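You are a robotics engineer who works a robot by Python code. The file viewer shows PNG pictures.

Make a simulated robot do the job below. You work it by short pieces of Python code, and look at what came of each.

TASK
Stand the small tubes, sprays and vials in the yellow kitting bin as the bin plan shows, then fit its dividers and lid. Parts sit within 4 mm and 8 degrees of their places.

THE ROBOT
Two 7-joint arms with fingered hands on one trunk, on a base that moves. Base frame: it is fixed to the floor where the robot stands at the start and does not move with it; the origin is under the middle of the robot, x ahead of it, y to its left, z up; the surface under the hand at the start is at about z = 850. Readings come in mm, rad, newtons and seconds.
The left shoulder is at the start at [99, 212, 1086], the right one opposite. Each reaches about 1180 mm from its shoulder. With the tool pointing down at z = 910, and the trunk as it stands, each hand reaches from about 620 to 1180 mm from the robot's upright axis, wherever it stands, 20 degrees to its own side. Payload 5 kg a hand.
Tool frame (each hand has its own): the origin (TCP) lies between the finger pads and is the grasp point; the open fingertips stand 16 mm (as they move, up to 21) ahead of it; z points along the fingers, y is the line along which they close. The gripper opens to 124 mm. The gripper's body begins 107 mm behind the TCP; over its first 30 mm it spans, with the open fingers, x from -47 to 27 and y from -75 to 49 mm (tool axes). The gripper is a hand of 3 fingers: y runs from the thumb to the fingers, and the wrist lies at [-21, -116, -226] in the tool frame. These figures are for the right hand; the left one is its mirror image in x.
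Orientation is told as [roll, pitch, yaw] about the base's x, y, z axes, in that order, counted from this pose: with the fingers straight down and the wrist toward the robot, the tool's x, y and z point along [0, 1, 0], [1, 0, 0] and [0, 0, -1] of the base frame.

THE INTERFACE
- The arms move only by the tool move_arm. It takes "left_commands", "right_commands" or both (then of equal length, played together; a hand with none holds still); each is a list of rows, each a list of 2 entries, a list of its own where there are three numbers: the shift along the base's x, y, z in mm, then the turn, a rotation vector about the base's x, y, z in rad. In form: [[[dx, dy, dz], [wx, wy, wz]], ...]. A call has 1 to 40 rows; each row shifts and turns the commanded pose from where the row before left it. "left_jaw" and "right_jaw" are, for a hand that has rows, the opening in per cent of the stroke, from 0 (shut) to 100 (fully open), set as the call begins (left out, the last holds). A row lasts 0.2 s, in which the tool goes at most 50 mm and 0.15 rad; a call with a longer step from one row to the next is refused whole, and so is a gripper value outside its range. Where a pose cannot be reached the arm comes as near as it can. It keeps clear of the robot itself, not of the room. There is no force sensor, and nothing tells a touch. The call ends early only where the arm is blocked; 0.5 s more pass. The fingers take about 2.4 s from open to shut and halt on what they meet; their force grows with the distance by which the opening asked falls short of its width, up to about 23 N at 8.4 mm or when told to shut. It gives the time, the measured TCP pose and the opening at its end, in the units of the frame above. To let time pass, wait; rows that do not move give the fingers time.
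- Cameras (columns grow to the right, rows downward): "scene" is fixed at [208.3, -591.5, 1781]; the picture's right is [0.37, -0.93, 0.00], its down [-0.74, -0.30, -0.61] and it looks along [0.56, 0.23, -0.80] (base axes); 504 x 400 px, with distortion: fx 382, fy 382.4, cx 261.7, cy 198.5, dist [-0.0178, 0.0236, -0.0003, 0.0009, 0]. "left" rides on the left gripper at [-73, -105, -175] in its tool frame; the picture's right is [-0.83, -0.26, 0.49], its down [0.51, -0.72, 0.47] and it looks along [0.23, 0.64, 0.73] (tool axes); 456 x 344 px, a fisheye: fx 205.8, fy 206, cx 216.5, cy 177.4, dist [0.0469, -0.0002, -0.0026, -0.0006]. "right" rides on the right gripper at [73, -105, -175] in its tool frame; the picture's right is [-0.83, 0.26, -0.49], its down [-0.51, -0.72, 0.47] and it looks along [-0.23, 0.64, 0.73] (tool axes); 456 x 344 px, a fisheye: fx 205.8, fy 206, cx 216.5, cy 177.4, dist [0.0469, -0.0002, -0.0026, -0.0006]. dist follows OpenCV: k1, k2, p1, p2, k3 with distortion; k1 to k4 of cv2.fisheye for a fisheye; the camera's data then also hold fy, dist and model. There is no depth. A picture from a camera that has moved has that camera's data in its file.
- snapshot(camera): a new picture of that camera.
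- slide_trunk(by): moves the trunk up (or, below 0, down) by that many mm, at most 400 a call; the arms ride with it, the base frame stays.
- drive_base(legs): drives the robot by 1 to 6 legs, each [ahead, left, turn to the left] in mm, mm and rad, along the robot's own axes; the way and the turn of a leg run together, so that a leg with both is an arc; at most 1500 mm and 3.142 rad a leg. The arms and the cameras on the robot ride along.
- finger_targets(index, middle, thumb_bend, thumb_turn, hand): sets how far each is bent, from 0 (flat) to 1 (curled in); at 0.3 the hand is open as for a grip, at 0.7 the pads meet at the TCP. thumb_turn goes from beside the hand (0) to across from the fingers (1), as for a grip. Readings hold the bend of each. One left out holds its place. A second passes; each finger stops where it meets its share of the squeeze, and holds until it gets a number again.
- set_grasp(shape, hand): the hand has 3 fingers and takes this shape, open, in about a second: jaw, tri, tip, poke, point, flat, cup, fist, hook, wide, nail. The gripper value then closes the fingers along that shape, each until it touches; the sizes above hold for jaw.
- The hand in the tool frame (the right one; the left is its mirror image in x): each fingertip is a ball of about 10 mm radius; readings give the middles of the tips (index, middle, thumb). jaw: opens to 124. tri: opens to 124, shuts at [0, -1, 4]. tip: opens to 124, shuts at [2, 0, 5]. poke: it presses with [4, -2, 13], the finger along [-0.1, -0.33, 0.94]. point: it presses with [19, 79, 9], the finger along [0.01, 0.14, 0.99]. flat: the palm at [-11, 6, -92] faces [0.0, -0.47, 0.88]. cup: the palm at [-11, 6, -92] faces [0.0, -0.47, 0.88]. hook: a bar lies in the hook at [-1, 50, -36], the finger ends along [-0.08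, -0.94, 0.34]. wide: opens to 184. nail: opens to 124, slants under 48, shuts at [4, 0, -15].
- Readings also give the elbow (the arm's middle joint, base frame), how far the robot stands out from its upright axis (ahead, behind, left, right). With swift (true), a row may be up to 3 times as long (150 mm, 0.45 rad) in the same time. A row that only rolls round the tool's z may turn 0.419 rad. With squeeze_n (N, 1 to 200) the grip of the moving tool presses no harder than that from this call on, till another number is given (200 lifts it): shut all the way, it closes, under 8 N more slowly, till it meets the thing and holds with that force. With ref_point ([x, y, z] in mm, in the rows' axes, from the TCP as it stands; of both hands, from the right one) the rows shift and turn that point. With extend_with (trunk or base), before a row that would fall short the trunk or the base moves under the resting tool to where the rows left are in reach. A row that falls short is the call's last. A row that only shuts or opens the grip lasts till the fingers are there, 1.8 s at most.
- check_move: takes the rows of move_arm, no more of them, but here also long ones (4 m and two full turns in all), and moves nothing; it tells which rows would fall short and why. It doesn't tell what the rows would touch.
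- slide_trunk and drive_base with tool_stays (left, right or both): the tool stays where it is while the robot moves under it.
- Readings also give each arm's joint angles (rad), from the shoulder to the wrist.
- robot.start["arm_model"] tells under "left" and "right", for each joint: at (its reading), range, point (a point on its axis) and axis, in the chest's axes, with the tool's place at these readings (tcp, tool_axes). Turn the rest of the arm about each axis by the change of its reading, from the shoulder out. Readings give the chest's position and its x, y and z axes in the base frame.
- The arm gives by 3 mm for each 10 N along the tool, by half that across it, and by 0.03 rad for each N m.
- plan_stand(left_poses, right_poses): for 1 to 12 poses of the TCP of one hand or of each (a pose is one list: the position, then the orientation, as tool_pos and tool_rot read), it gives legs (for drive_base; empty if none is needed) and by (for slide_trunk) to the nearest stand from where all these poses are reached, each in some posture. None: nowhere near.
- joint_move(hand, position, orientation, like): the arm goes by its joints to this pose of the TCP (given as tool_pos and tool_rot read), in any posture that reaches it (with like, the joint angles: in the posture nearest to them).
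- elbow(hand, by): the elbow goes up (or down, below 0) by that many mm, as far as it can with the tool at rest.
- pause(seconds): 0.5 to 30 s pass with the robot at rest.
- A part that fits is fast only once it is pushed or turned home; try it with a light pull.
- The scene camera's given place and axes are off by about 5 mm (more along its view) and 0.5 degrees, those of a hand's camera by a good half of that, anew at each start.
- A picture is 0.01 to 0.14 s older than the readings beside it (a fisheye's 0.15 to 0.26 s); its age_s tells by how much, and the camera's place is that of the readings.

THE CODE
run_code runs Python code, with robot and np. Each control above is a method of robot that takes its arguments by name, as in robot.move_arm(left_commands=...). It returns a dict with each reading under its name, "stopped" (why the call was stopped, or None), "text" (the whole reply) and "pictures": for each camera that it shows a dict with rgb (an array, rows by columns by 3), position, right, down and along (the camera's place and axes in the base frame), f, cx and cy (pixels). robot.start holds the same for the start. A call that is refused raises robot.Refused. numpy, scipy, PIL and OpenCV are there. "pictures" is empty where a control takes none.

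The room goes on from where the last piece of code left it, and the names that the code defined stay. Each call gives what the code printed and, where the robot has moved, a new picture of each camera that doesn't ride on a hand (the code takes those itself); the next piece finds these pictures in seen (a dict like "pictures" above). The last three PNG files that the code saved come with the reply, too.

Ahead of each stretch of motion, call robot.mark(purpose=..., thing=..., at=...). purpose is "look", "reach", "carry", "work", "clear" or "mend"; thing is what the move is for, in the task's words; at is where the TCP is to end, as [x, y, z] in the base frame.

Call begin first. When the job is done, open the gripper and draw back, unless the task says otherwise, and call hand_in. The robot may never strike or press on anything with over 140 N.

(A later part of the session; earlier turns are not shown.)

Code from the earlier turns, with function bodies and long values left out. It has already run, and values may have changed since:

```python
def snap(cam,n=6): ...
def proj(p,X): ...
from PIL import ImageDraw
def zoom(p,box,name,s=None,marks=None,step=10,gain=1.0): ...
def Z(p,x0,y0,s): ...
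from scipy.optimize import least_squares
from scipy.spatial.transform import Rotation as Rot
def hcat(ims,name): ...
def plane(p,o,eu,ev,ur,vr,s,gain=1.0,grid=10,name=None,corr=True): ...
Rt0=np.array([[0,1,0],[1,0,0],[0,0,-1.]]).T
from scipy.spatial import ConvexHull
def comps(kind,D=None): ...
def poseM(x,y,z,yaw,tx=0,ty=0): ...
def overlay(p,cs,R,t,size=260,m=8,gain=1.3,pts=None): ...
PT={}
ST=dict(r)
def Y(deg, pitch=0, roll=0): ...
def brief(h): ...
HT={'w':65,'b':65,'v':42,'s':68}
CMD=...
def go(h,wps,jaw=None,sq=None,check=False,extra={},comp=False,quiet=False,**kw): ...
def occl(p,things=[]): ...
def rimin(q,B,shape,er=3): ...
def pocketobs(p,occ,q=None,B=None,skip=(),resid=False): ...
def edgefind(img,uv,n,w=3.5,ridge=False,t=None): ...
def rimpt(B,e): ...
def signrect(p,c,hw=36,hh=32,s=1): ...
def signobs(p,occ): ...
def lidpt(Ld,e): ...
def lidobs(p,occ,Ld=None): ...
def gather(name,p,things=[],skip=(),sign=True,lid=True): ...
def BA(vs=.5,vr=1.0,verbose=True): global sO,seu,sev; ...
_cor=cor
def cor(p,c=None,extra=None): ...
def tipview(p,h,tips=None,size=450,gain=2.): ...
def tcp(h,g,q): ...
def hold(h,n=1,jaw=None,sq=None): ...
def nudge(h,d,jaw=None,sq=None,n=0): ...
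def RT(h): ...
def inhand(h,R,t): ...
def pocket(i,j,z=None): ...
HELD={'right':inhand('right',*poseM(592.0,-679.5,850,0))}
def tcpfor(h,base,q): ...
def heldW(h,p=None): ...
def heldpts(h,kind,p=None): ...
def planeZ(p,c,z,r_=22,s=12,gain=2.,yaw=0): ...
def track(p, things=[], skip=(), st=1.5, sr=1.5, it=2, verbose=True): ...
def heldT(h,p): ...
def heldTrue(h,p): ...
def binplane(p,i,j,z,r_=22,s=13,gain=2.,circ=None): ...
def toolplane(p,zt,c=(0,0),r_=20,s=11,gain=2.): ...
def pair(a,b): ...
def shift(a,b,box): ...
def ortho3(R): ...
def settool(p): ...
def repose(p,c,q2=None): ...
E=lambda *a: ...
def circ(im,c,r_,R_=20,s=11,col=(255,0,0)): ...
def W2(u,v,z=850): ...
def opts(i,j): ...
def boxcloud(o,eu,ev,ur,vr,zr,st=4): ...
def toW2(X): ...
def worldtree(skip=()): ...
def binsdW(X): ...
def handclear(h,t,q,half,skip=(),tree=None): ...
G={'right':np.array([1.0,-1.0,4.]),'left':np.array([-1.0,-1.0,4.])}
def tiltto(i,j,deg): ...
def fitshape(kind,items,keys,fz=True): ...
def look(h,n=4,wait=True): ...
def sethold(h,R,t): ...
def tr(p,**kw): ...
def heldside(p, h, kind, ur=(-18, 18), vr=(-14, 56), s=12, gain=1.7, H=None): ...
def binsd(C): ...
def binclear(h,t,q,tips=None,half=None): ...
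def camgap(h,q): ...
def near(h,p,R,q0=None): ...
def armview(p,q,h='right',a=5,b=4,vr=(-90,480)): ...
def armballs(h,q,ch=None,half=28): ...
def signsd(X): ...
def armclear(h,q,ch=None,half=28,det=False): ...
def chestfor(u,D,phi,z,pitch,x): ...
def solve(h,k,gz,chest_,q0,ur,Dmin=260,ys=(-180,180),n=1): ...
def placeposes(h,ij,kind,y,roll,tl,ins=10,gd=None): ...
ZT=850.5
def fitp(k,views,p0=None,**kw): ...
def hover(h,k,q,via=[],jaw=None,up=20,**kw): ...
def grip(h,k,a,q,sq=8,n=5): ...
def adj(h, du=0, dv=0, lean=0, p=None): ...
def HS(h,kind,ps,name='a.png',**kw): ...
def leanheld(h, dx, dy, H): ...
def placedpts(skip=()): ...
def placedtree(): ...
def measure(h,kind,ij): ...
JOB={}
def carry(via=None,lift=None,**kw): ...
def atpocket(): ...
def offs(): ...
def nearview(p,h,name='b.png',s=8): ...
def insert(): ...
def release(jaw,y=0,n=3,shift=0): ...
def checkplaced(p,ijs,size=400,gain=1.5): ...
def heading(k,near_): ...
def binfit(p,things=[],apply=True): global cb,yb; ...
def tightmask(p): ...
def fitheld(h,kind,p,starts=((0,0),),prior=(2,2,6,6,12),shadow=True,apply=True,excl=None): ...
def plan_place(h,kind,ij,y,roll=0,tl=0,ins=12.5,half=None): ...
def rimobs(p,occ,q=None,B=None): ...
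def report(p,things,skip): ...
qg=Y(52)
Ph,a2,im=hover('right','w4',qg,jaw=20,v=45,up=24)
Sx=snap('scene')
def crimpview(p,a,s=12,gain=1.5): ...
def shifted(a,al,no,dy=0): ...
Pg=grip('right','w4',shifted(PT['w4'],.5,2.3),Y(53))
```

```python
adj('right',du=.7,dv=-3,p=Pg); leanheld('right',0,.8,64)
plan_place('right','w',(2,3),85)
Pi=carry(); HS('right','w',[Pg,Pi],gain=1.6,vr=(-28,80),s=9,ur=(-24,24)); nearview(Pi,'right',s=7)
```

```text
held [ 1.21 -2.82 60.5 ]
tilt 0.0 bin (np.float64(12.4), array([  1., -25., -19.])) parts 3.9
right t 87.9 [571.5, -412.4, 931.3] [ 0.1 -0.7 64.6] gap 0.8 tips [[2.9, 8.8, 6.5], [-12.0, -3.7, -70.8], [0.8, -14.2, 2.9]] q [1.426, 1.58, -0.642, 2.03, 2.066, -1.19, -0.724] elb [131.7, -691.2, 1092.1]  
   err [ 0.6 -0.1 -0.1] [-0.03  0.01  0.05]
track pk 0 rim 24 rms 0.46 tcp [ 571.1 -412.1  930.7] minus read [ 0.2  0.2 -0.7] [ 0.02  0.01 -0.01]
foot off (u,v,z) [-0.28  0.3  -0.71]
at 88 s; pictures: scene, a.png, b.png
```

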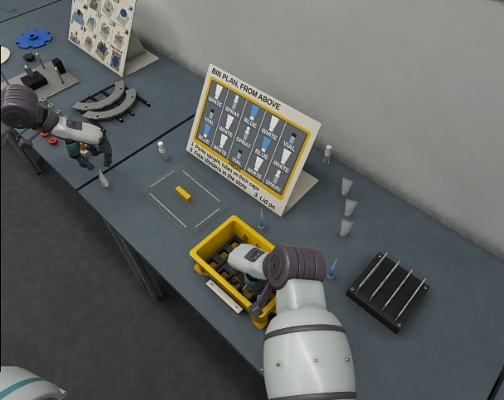

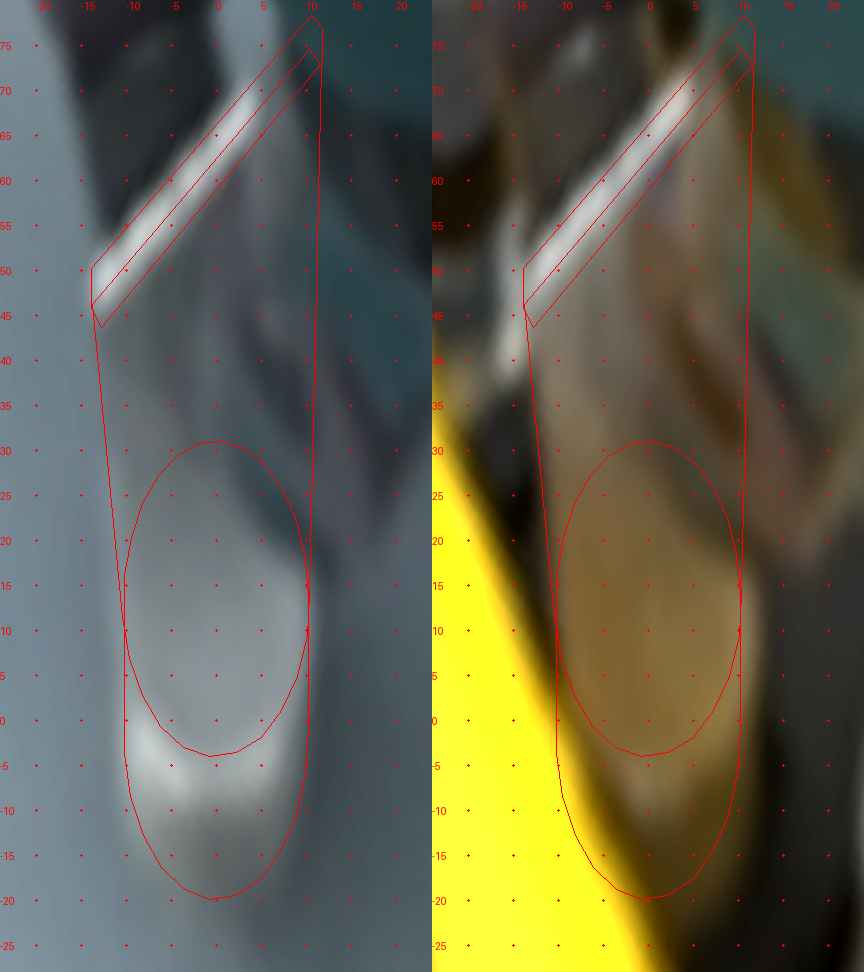

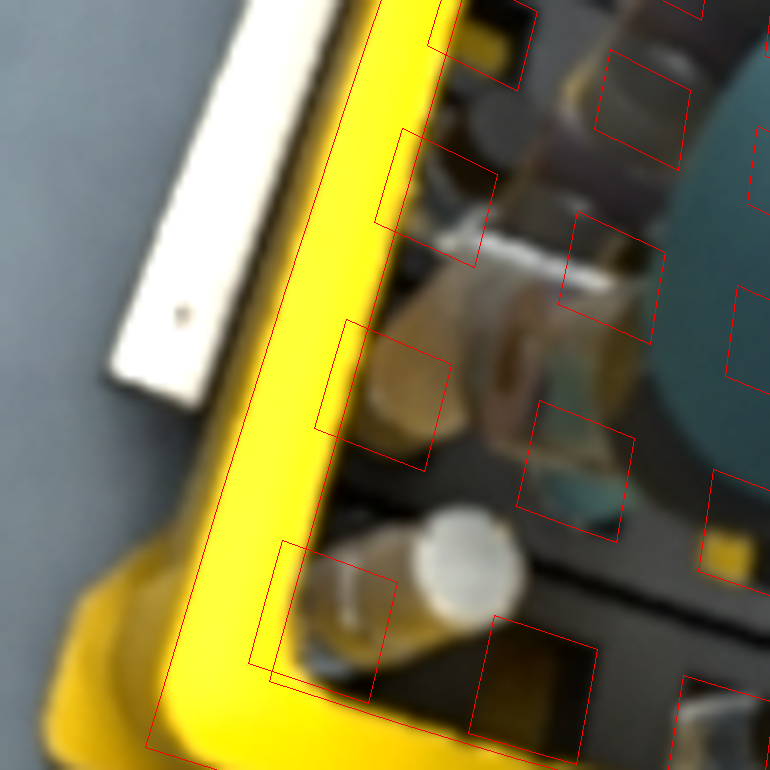

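```python
adj('right',du=.9,dv=-.7,p=Pi)
Pj=insert(); hcat([heldside(p,'right','w',gain=1.6,vr=(-28,80),s=7,ur=(-24,24)) for p in(Pi,Pj)],'a.png')
```

```text
held [ 0.67 -3.63 60.49]
foot off (u,v,z) [ 0.58  0.77 -0.71]
track pk 0 rim 23 rms 0.59 tcp [ 571.1 -409.8  917.6] minus read [0.7 1.7 2. ] [ 0.05 -0.01 -0.  ]
foot off (u,v,z) [-1.7   0.03  2.68] 0.8
at 90 s; pictures: scene, a.png
```

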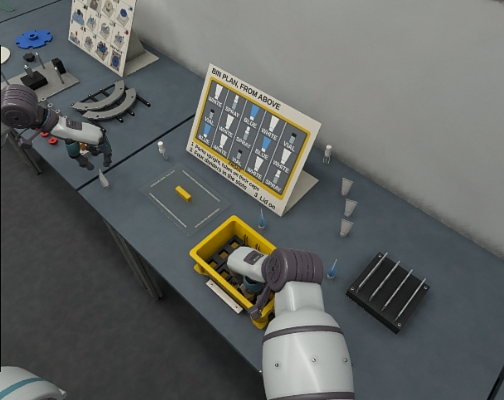

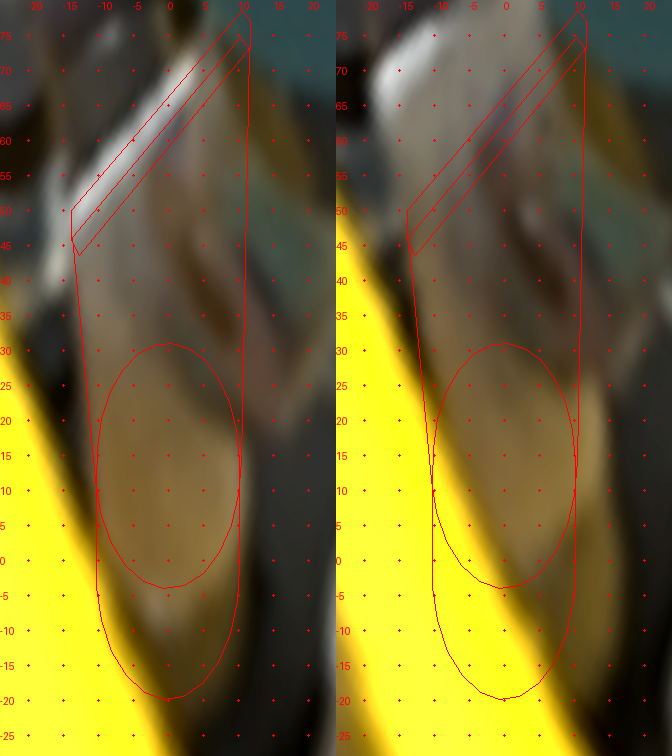

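```python
nearview(Pj,'right',s=10)
hcat([heldside(p,'right','w',gain=1.8,vr=(-28,104),s=8,ur=(-28,28)) for p in(Pi,Pj)],'a.png'); brief('right')
Sx=snap('scene'); binfit(Sx,placedpts()+[armballs('right',ST['right_joint angles'])[0]],apply=False)
```

```text
right t 90.2 [572.1, -410.3, 917.9] [-0.1 -0.9 64.6] gap 0.8 tips [[3.0, 8.8, 6.4], [-12.0, -3.7, -70.8], [-0.3, -10.6, 2.2]] q [1.407, 1.585, -0.656, 2.037, 2.061, -1.157, -0.737] elb [128.8, -688.4, 1095.1]  
bin [ 623.64 -387.09  -20.44] moved (u,v) [ 0.26 -0.14] 2 30
at 90 s; pictures: b.png, a.png
```

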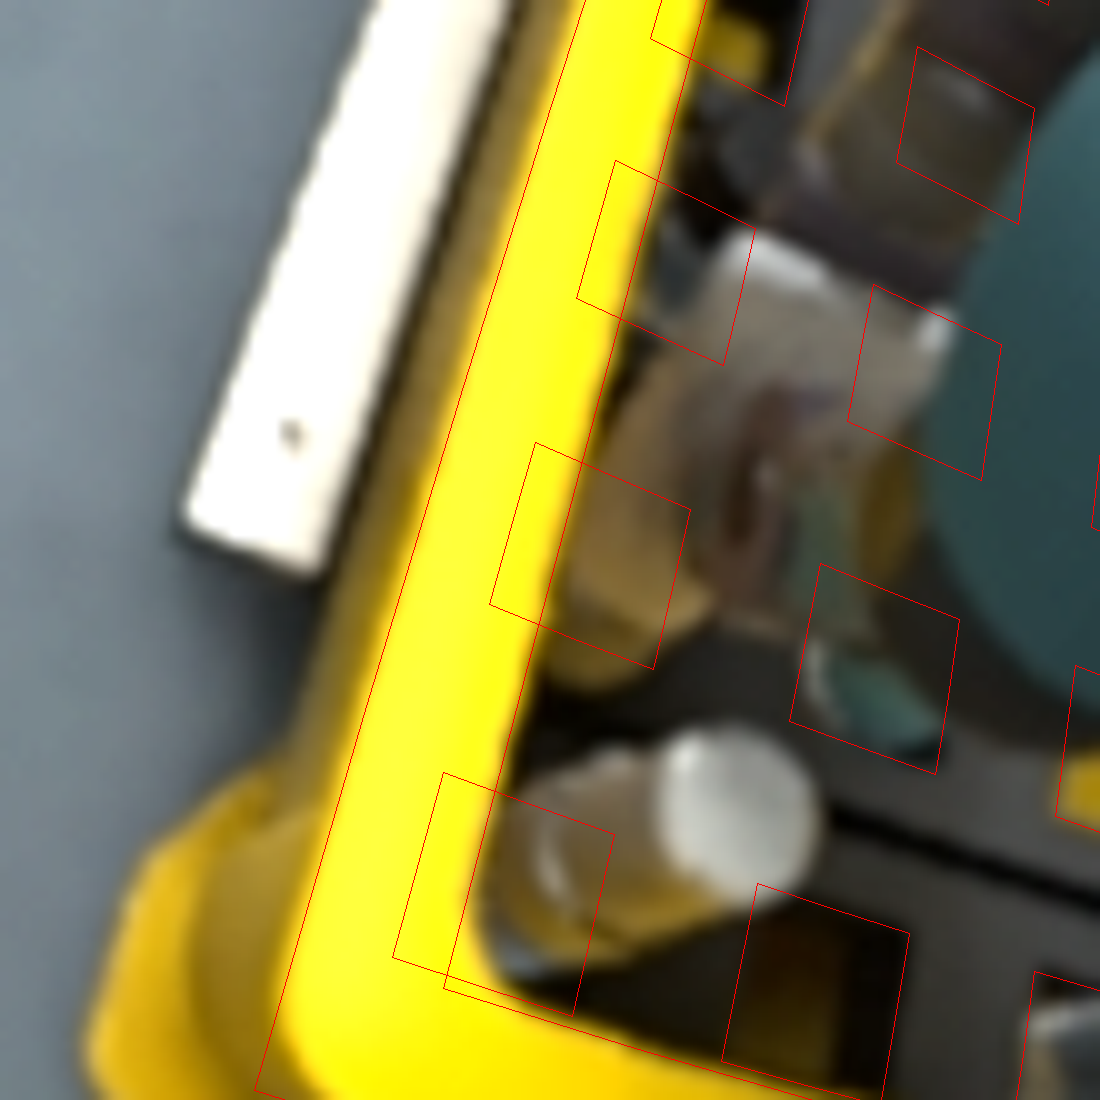

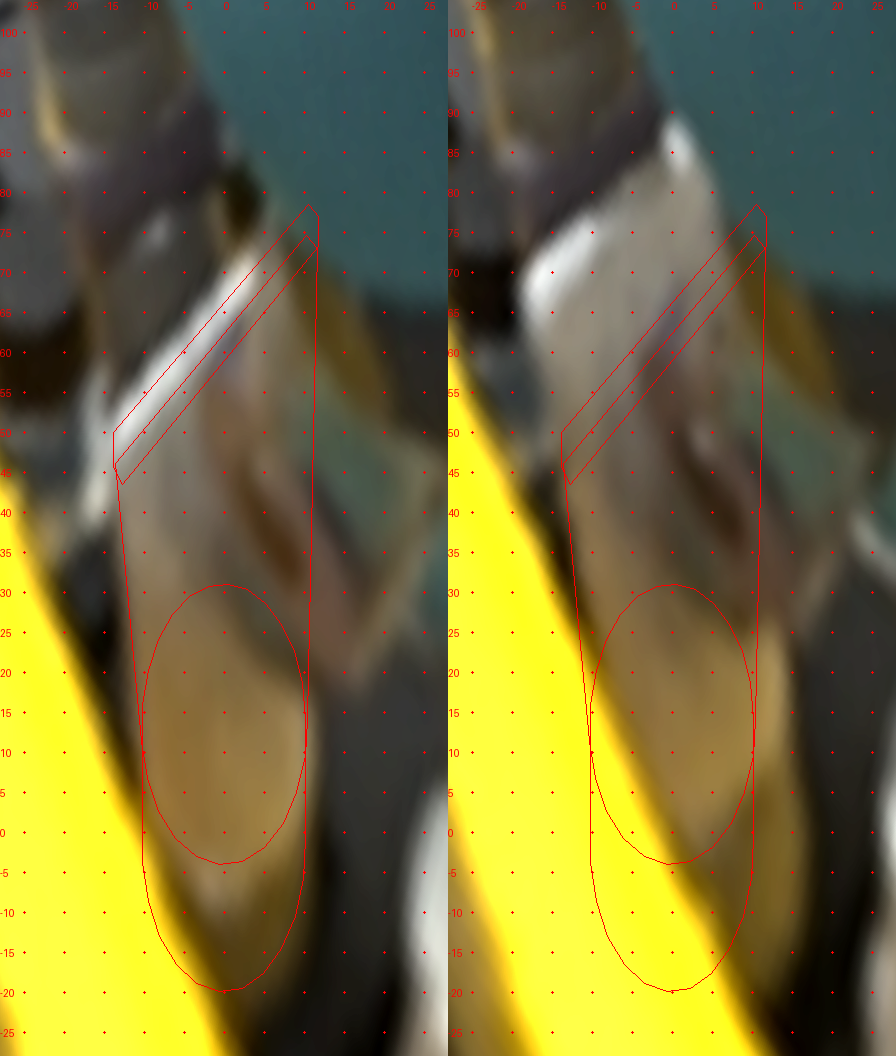

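```python
p0=CMD['right'][0]; d=pocket(0,3)-pocket(2,3)
robot.mark(purpose='mend',thing='white tube',at=(p0+d).tolist())
go('right',[(p0+[0,0,72],None),(p0+d+[0,0,72],None),(p0+d+[0,0,40],None)],v=30,ease=(.25,.6),blend=20)
Pk=measure('right','w',(0,3))
H0=HELD['right']; HELD['right']=(H0[0],H0[1]-H0[0][:,2]*8)
hcat([heldside(p,'right','w',gain=1.8,vr=(-34,90),s=8,ur=(-28,28)) for p in(Pj,Pk)],'a.png'); nearview(Pk,'right',s=9)
```

```text
right t 92.4 [648.9, -440.4, 956.9] [ 0.  -0.8 64.6] gap 0.5 tips [[2.6, 8.1, 6.4], [-12.0, -3.7, -70.8], [-0.2, -10.9, 2.0]] q [1.546, 1.351, -0.613, 1.794, 1.95, -1.412, -0.719] elb [214.2, -673.4, 1036.9]  
   err [-0.6  0.6  1.3] [-0.02 -0.12  0.05]
track pk 9 rim 26 rms 0.52 tcp [ 649.1 -441.1  956.1] minus read [-0.4 -0.   0.6] [ 0.03  0.01 -0.04]
at 93 s; pictures: scene, a.png, b.png
```

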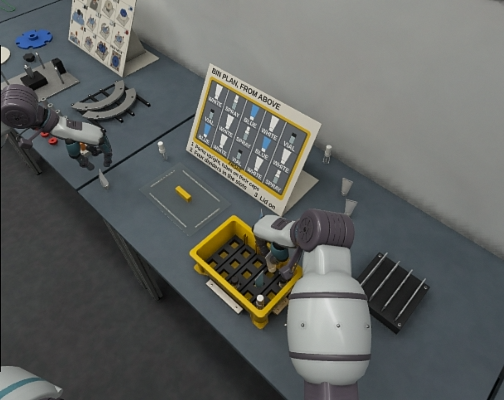

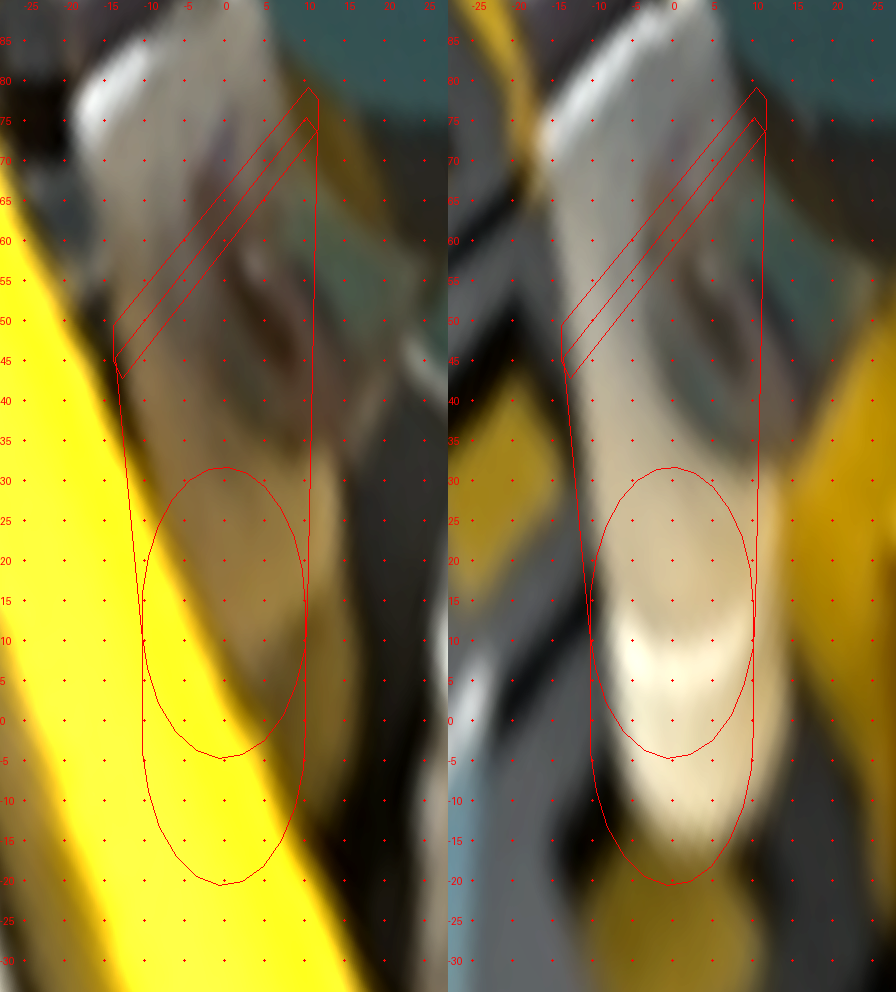

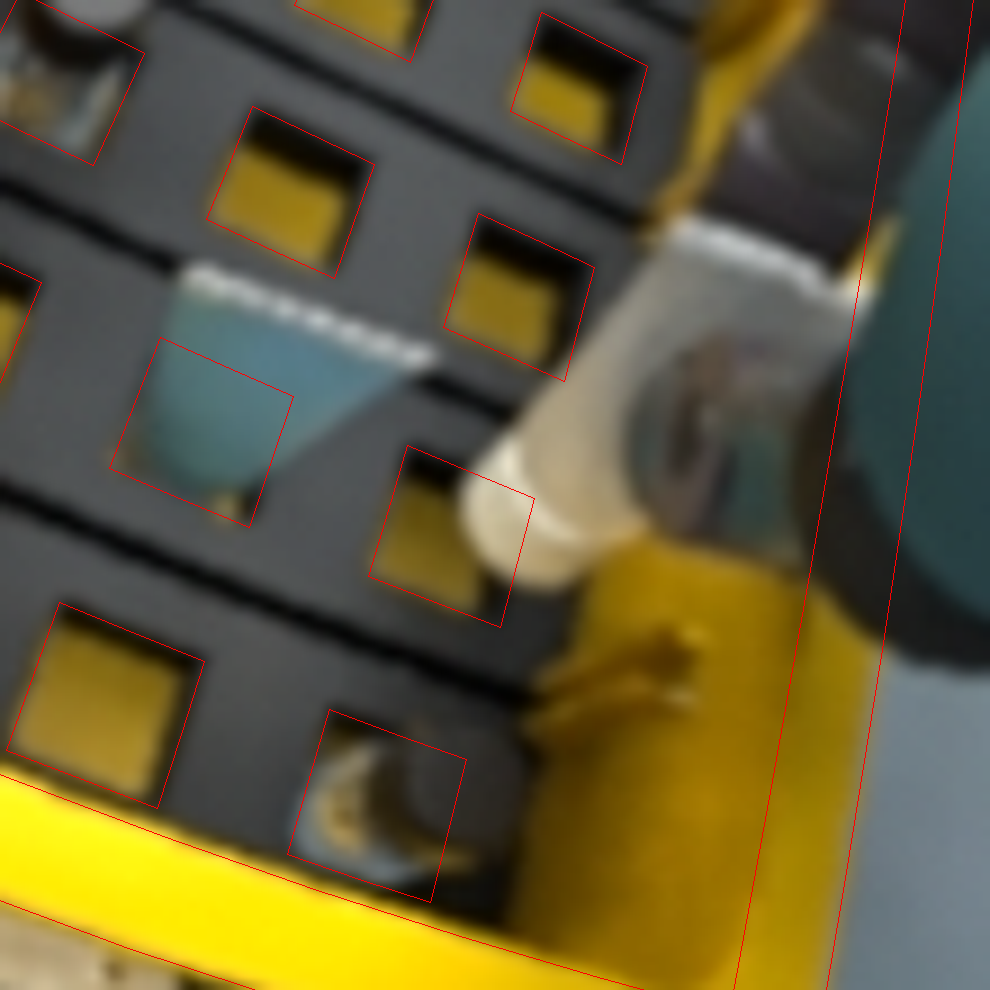

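```python
Sx=snap('scene')
def fit6(h,kind,p,pts,ends=[],extra=[],pin=None,x0=None):
    # pts: outline pixels in p; ends: (model point, pixel); the axis passes through the pinch point
    q=_cor(p); Rt=p['tool'][1].as_matrix()@Rt0; R0_=Rt@HELD[h][0]; t0_=p['tool'][0]+Rt@HELD[h][1]; P=np.vstack(comps(kind)); g=p['tool'][0]+Rt@(G[h] if pin is None else pin)
    def pose(x): L=Rot.from_rotvec(np.radians(x[3:])).as_matrix(); return L@R0_,g+x[:3]+L@(t0_-g)
    def f(x):
        R,t=pose(x); e=ConvexHull(proj(q,P@R.T+t)).equations; r=[np.max(np.array(pts)@e[:,:2].T+e[:,2],1)/.4]
        for m,u in ends: r.append((proj(q,R@m+t)[0]-u)/.5)
        for pp,m,u in extra: r.append((proj(cor(pp),R@m+t)[0]-u)/.4)
        l=R.T@(g-t); r.append(l[:2]/[1.5,.8]); r.append(x[3:]/15); return np.concatenate(r)
    s=least_squares(f,np.zeros(6) if x0 is None else x0); R,t=pose(s.x); HELD[h]=(Rt.T@R,Rt.T@(t-p['tool'][0]))
    print('res',s.fun.round(1),'foot',HELD[h][1].round(1),'axis',HELD[h][0][:,2].round(3),'grip',(R.T@(g-t)).round(1),'sd',np.sqrt(np.diag(np.linalg.inv(s.jac.T@s.jac))).round(1))
zoom(Pk,(185,190,240,245),'a.png',s=18,gain=1.3,step=5); zoom(Sx,(255,230,305,280),'b.png',s=16,gain=1.6,step=5)
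print(HELD['right'][0].round(2))
```

```text
[[-0.99  0.14  0.  ]
 [ 0.14  0.99  0.01]
 [-0.    0.01 -1.  ]]
at 93 s; pictures: a.png, b.png
```

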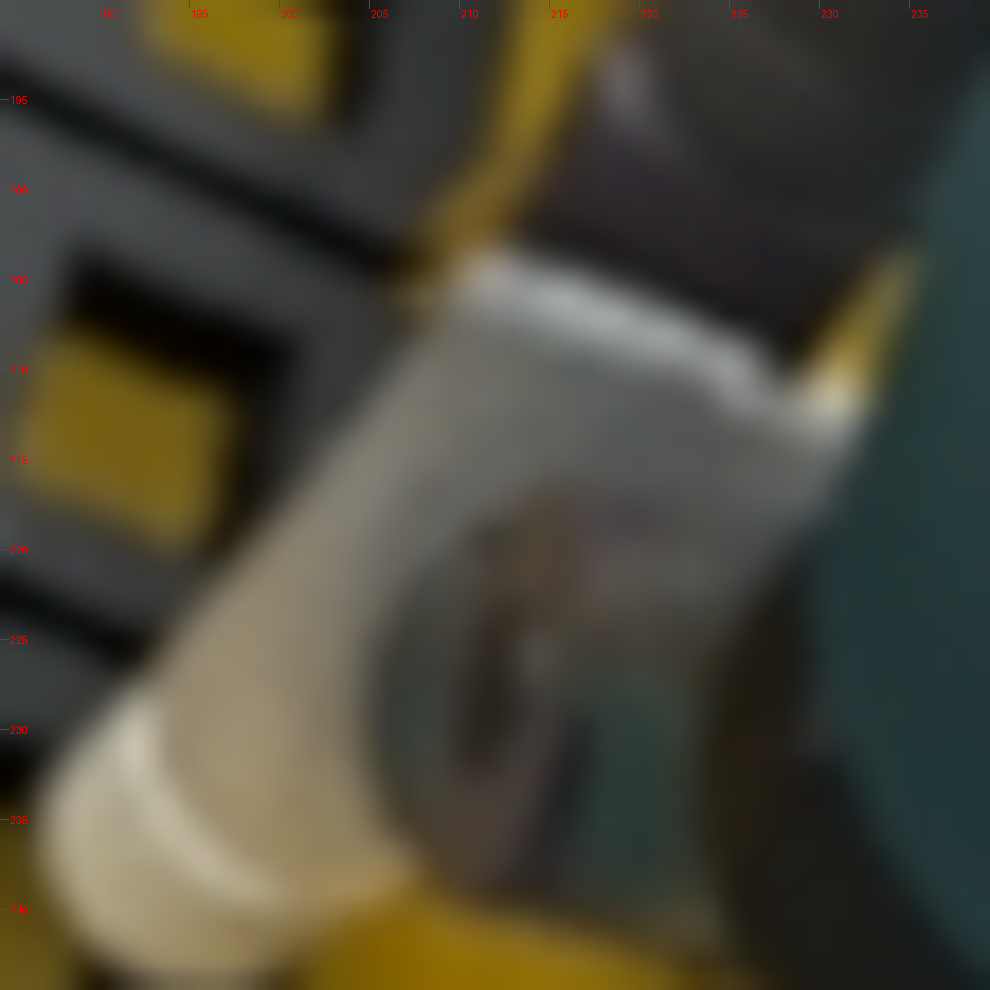

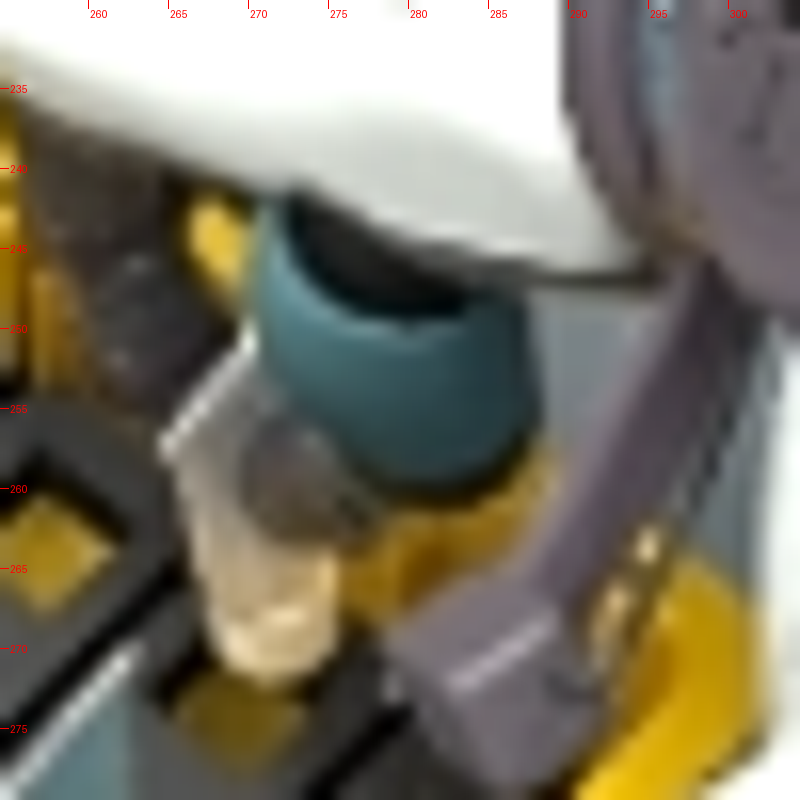

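```python
zz=Z(Pk,185,190,18); zs=Z(Sx,255,230,16)
pts=[zz(*a)[1] for a in [(400,355),(300,468),(190,605),(100,712),(50,790),(40,840),(65,915),(130,975),(200,990),(270,975),(330,920),(400,880),(600,283),(720,330)]]
fit6('right','w',Pk,pts,ends=[(np.array([-16,0,64.]),zz(482,268)[1])],extra=[(Sx,np.array([-16,0,64.]),zs(167,446)[1])],pin=np.array([1.2,-1.4,4.2]))
hcat([overlay(Pk,comps('w'),*heldTrue('right',Pk),size=700,gain=1.3),overlay(Sx,comps('w'),*heldTrue('right',Pk),size=700,gain=1.5)],'a.png')
```

```text
res [-0.7  0.  -0.3 -0.1 -0.7  0.2  0.6  0.4 -0.7 -0.1 -1.   0.6  0.8 -0.2  0.4  0.3  0.  -1.1  0.7 -0.2 -0.8  0.5  0.5] foot [  2.7 -12.8  48.2] axis [-0.012  0.248 -0.969] grip [ 1.  -0.1 45.4] sd [0.7 0.6 1.1 0.5 0.5 2.4]
at 93 s; pictures: a.png
```

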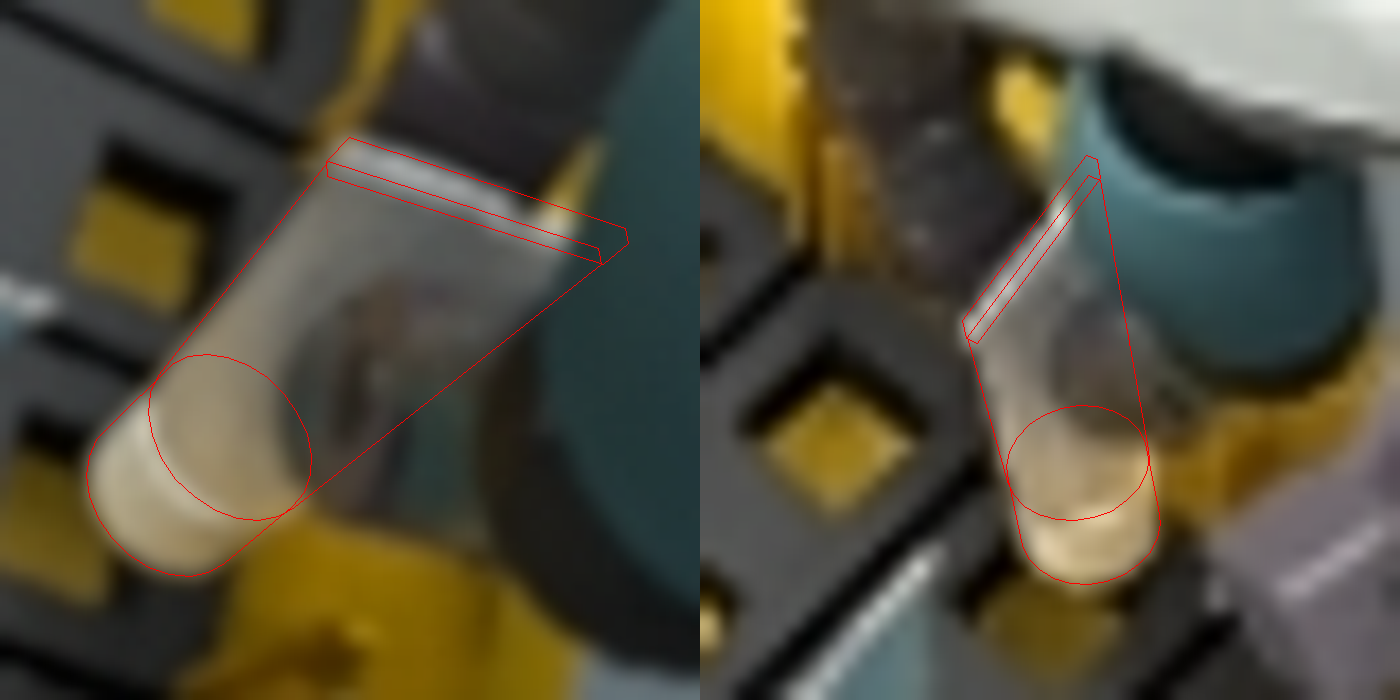

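```python
plan_place('right','w',(0,3),85,ins=12)
t,q,ax=JOB['t'],JOB['q'],JOB['ax']
go('right',[(t+ax*JOB['up']+[0,0,12],q),(t+ax*JOB['up'],q)],check=True,v=14)
go('right',[(t+ax*JOB['up']+[0,0,12],q),(t+ax*JOB['up'],q)],v=14,w=.08)
Pi=atpocket(); HS('right','w',[Pk,Pi],gain=1.5,vr=(-28,80),s=9,ur=(-24,24)); nearview(Pi,'right',s=8)
```

```text
tilt 0.2 bin (np.float64(9.7), array([ 2., 14.,  4.])) parts 6.2
5 every row is in reach
right t 94.5 [649.9, -444.1, 922.1] [ -0.6 -14.3  64.3] gap 0.3 tips [[2.8, 9.0, 5.9], [-12.0, -3.7, -70.8], [-0.3, -10.9, 3.2]] q [1.328, 1.478, -0.59, 1.791, 2.229, -1.117, -0.977] elb [160.1, -685.6, 1058.6]  
   err [-0.3 -0.6  1.4] [ 0.1   0.06 -0.3 ]
track pk 5 rim 8 rms 1.27 tcp [ 649.8 -443.6  920.4] minus read [-0.4 -0.1 -0.3] [-0.03  0.   -0.02]
foot off (u,v,z) [ 0.24 -0.37 -0.31]
at 95 s; pictures: scene, a.png, b.png
```

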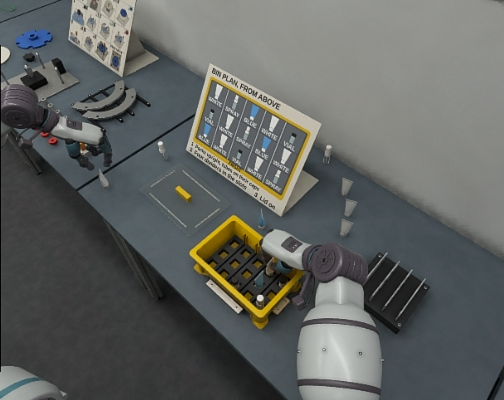

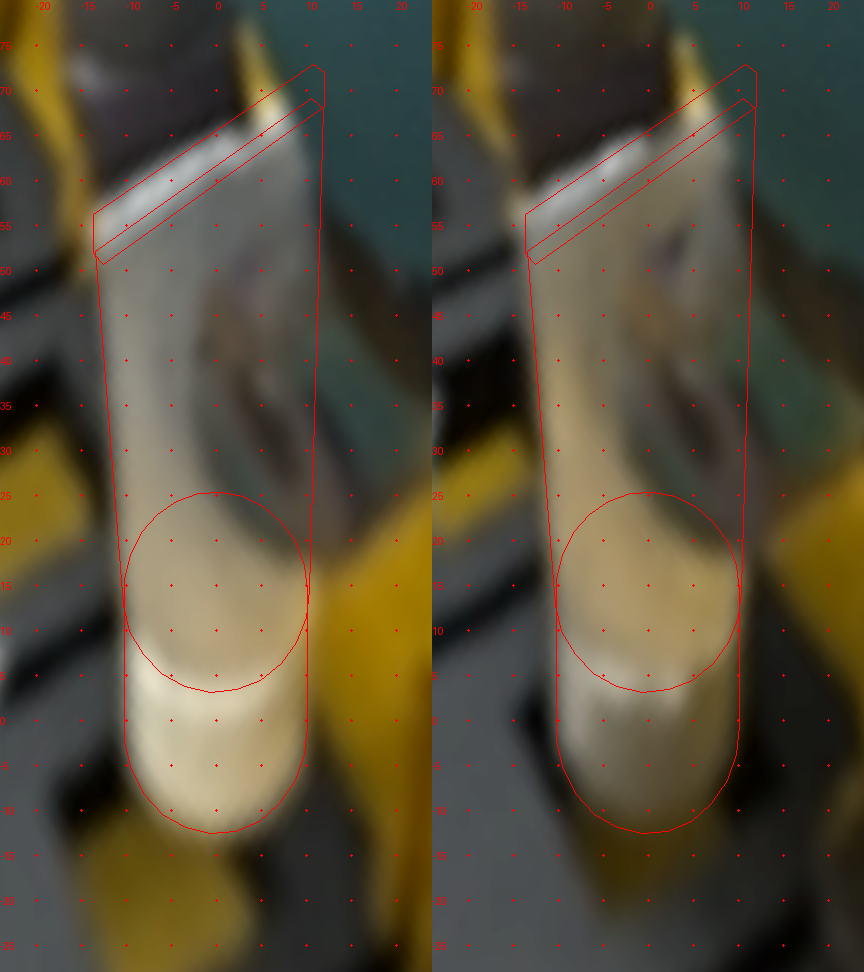

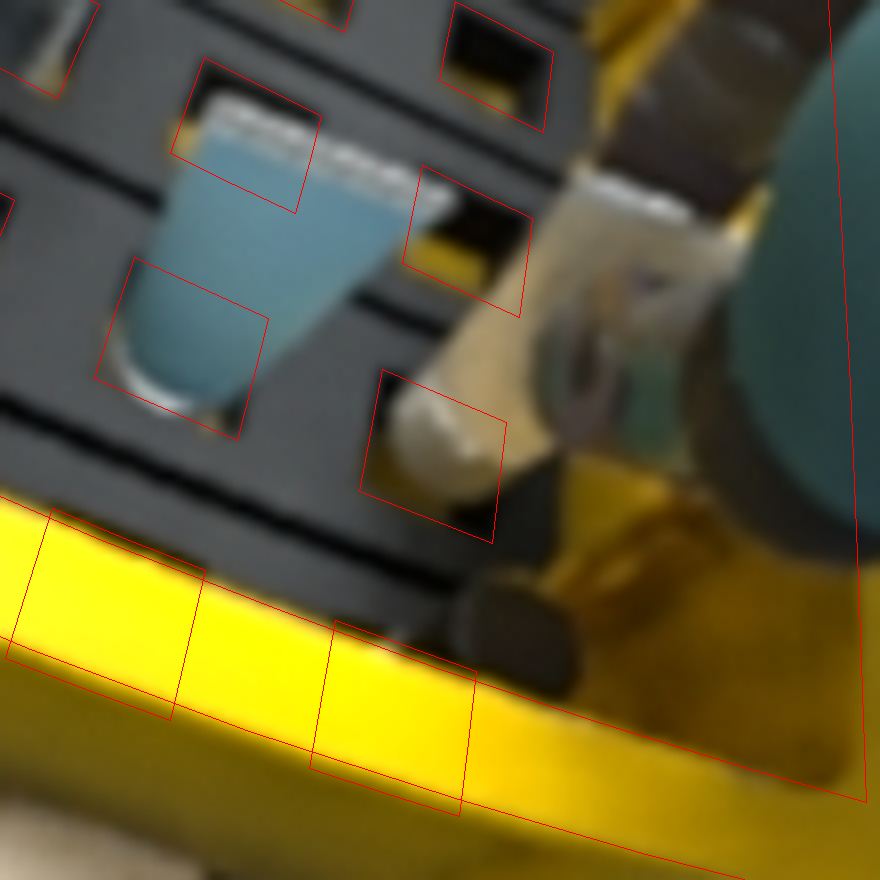

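```python
adj('right',du=0.1,dv=.4,p=Pi)
Pj=insert(); hcat([heldside(p,'right','w',gain=1.6,vr=(-28,80),s=7,ur=(-24,24)) for p in(Pi,Pj)],'a.png')
```

```text
held [  2.51 -12.55  48.24]
foot off (u,v,z) [-0.   -0.11 -0.31]
track pk 5 rim 7 rms 1.06 tcp [ 650.  -443.4  904.6] minus read [-0.3  0.1 -0.4] [-0.08  0.02 -0.04]
foot off (u,v,z) [-0.19  0.02 -0.07] 0.2
at 97 s; pictures: scene, a.png
```

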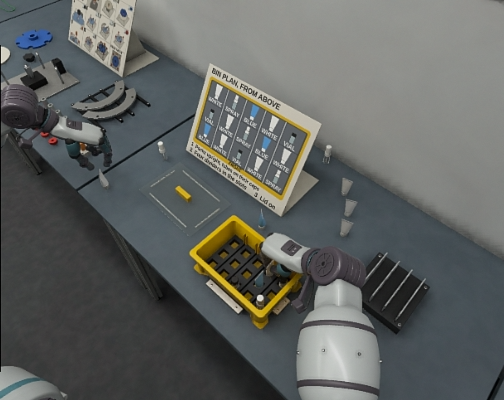

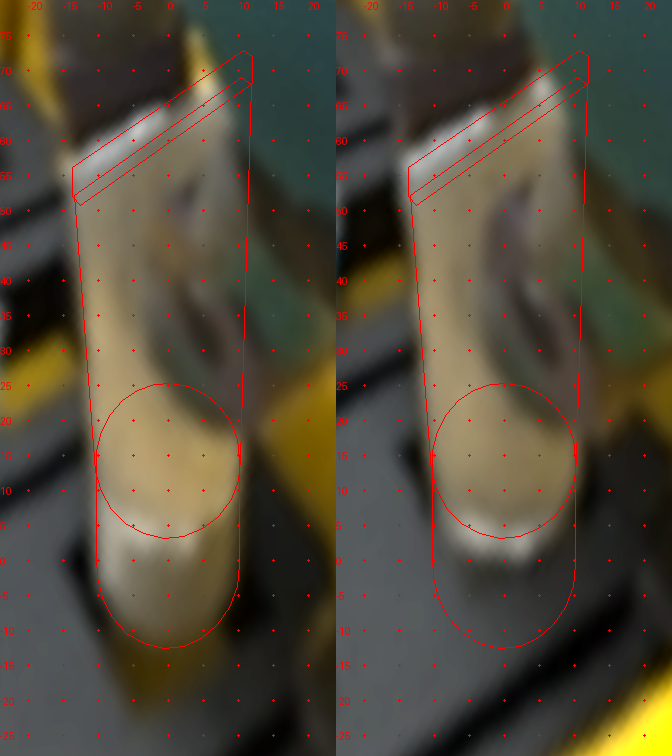

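```python
for y in(55,65,80): near('right',[*PT['b2'][:2],940],Y(y))
release(9)
Ph,a2,im=hover('right','b2',Y(56),jaw=20,v=45,up=34); print(camgap('right',ST['right_joint angles']))
hcat([im,crimpview(Ph,a2)],'a.png')
Sx=snap('scene'); binfit(Sx,placedpts(),apply=False); checkplaced(Sx,[(0,3)],500).save('b.png')
```

```text
[ 1.65  1.31 -0.7   1.41  1.89 -1.48 -0.89] err 0.0 margin 0.52 elbow [ 238. -668. 1037.] cam (83, 69)
[ 1.75  1.28 -0.79  1.33  1.94 -1.58 -1.06] err 0.0 margin 0.43 elbow [ 257. -663. 1041.] cam (93, 53)
[ 1.91  1.23 -0.98  1.23  2.02 -1.71 -1.31] err 0.0 margin 0.29 elbow [ 285. -653. 1055.] cam (103, 33)
right t 98.5 [651.7, -442.5, 905.6] [ -0.6 -14.2  64.2] gap 10.6 tips [[3.0, 14.9, 4.7], [-13.0, -4.5, -56.6], [0.5, -17.2, 4.8]] q [1.304, 1.478, -0.599, 1.789, 2.231, -1.093, -1.002] elb [160.7, -684.3, 1059.7]  
   err [1.4 1.  0.6] None
clear {'things': np.float64(17.4), 'bin': np.float64(64.7), 'table': np.float64(46.5), 'wall': np.float64(312.6)}
right t 101.6 [710.0, -593.6, 945.6] [-0.2 -0.3 55.9] gap 24.0 tips [[2.1, 22.0, 5.2], [-13.0, -4.5, -56.6], [-0.3, -23.3, 4.1]] q [1.634, 1.285, -0.632, 1.393, 1.866, -1.525, -0.901] elb [245.3, -663.2, 1026.1]  
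   err [-0.7  0.1  0.6] [ 0.14 -0.3  -0.08]
prior [ 709.4 -594. ] -2.3 now [ 710.6 -592.5] -2.4 rms 5.9
(85, 66)
bin [ 623.62 -387.04  -20.46] moved (u,v) [ 0.21 -0.18] 6 38
at 102 s; pictures: scene, a.png, b.png
```

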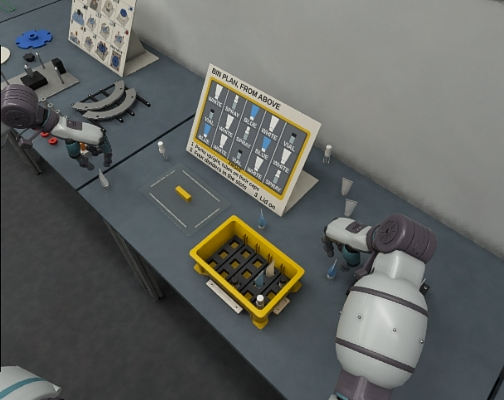

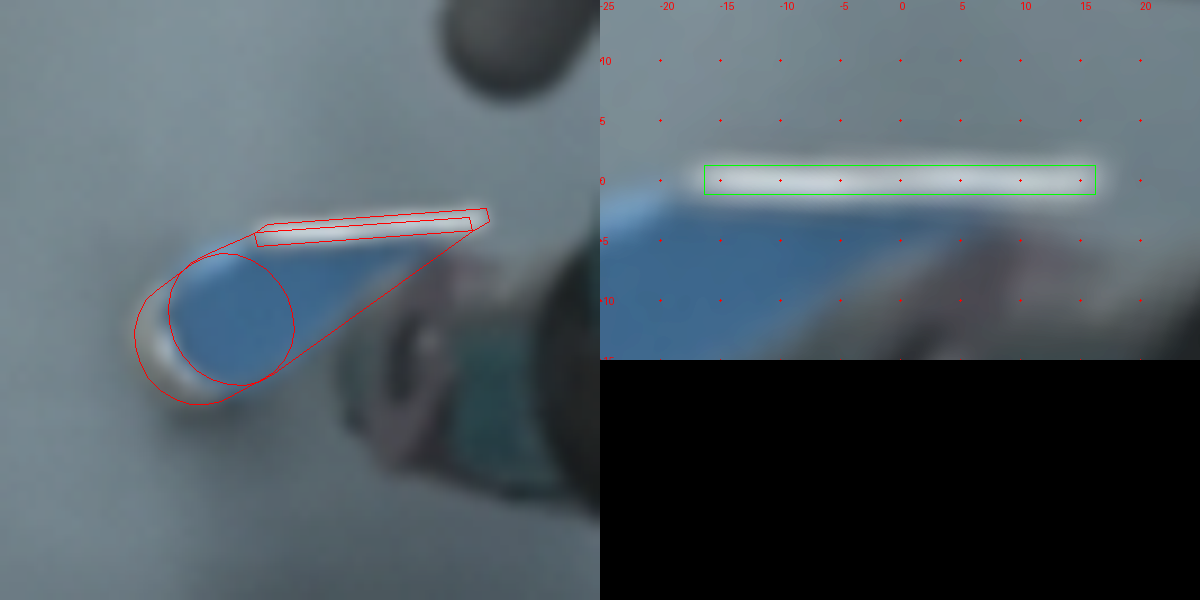

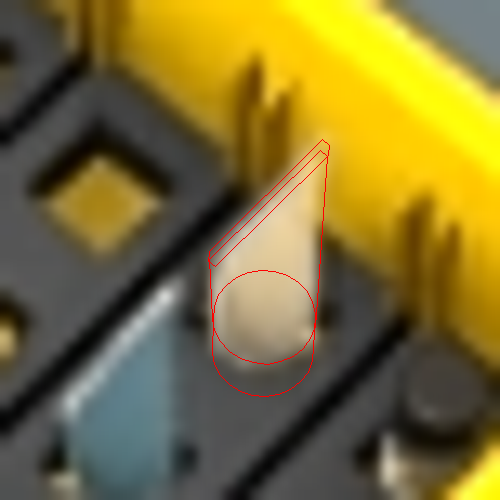

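```python
qg=Y(77); print(handclear('right',tcp('right',[a2[0],a2[1],907],qg),qg,23,['b2']))
Pg=grip('right','b2',a2,qg); print(camgap('right',ST['right_joint angles']),Pg['rgb'].mean())
HELD['right']=(HELD['right'][0],HELD['right'][1]+[0,-2.5,0]); leanheld('right',0,2.3,64)
plan_place('right','b',(0,2),84)
Pi=carry(); HS('right','b',[Pi],gain=1.6,vr=(-30,80),s=10,ur=(-24,24)); nearview(Pi,'right',s=8)
```

```text
{'things': np.float64(18.5), 'bin': np.float64(52.5), 'table': np.float64(46.5), 'wall': np.float64(269.6)}
right t 105.5 [713.2, -590.2, 912.4] [-0.2 -0.1 76.8] gap 3.3 tips [[3.1, 10.9, 4.8], [-11.4, -4.6, -68.9], [0.1, -11.5, 2.4]] q [1.663, 1.176, -0.644, 1.255, 1.883, -1.737, -1.25] elb [288.2, -644.2, 1006.2]  
   err [1.4 1.5 1.4]
(103, 32) 20.480246158030734
tilt 0.0 bin (np.float64(13.0), array([ 2., 14.,  4.])) parts 10.7
right t 108.1 [664.6, -400.7, 930.3] [-0.2 -2.  63.4] gap 3.4 tips [[3.1, 10.9, 4.8], [-13.0, -2.8, -71.2], [0.1, -11.5, 2.4]] q [1.52, 1.3, -0.625, 1.838, 1.887, -1.339, -0.649] elb [231.1, -667.3, 1016.5]  
   err [-0.3  0.2 -1.1] [-0.1   0.05 -0.1 ]
track pk 8 rim 23 rms 0.47 tcp [ 664.5 -400.3  930.6] minus read [-0.4  0.7 -0.9] [ 0.03  0.03 -0.05]
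foot off (u,v,z) [-0.44 -0.64 -0.87]
at 109 s; pictures: scene, a.png, b.png
```

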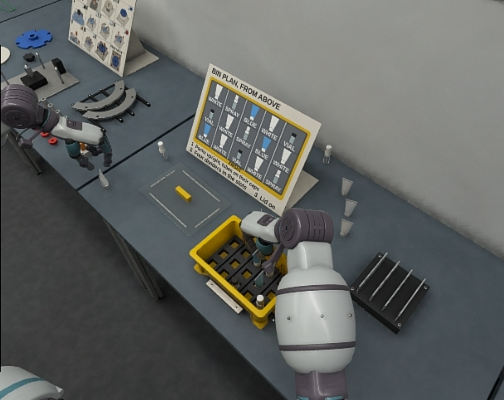

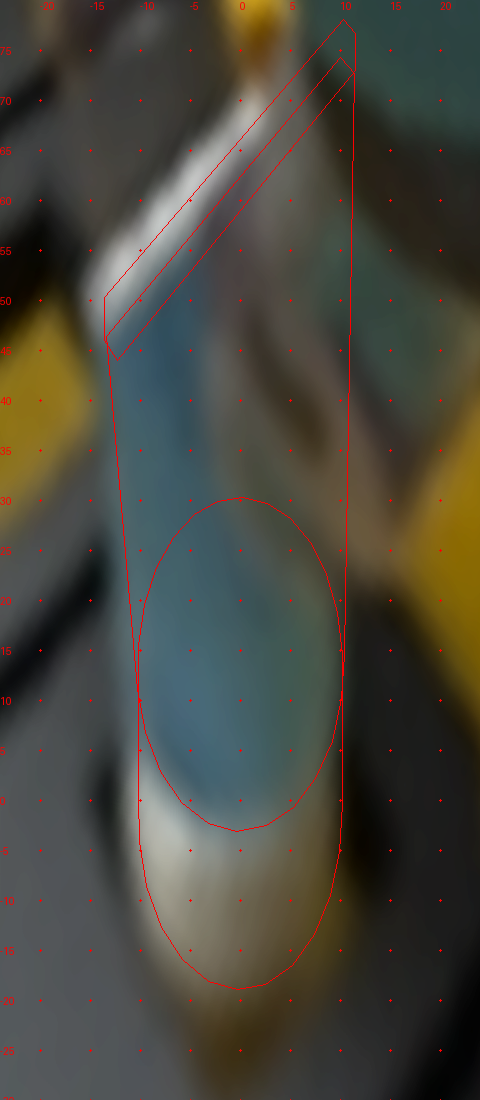

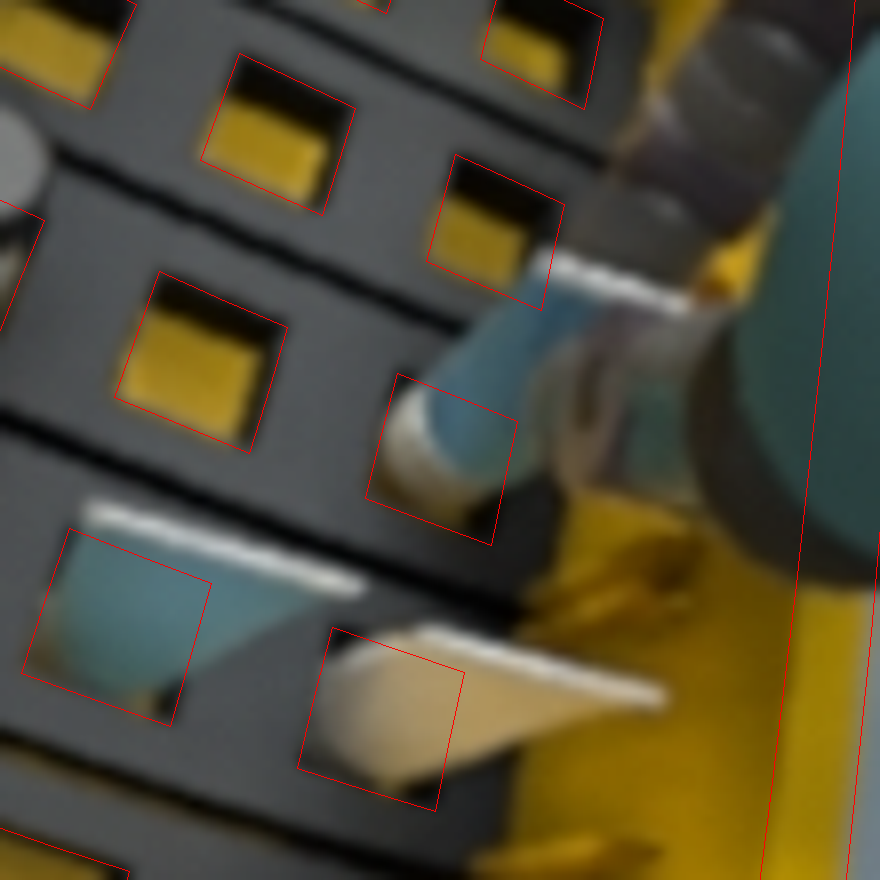

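```python
adj('right',du=-.85,dv=0,p=Pi)
Pj=insert(); hcat([heldside(p,'right','b',gain=1.6,vr=(-28,80),s=7,ur=(-24,24)) for p in(Pi,Pj)],'a.png')
```

```text
held [ 1.89 -3.11 60.51]
foot off (u,v,z) [-0.97 -1.3  -0.88]
track pk 8 rim 23 rms 0.46 tcp [ 666.  -401.9  915.8] minus read [0.2 0.4 0. ] [ 0.02  0.01 -0.02]
foot off (u,v,z) [-0.03  0.73  0.92] 3.4
at 110 s; pictures: scene, a.png
```

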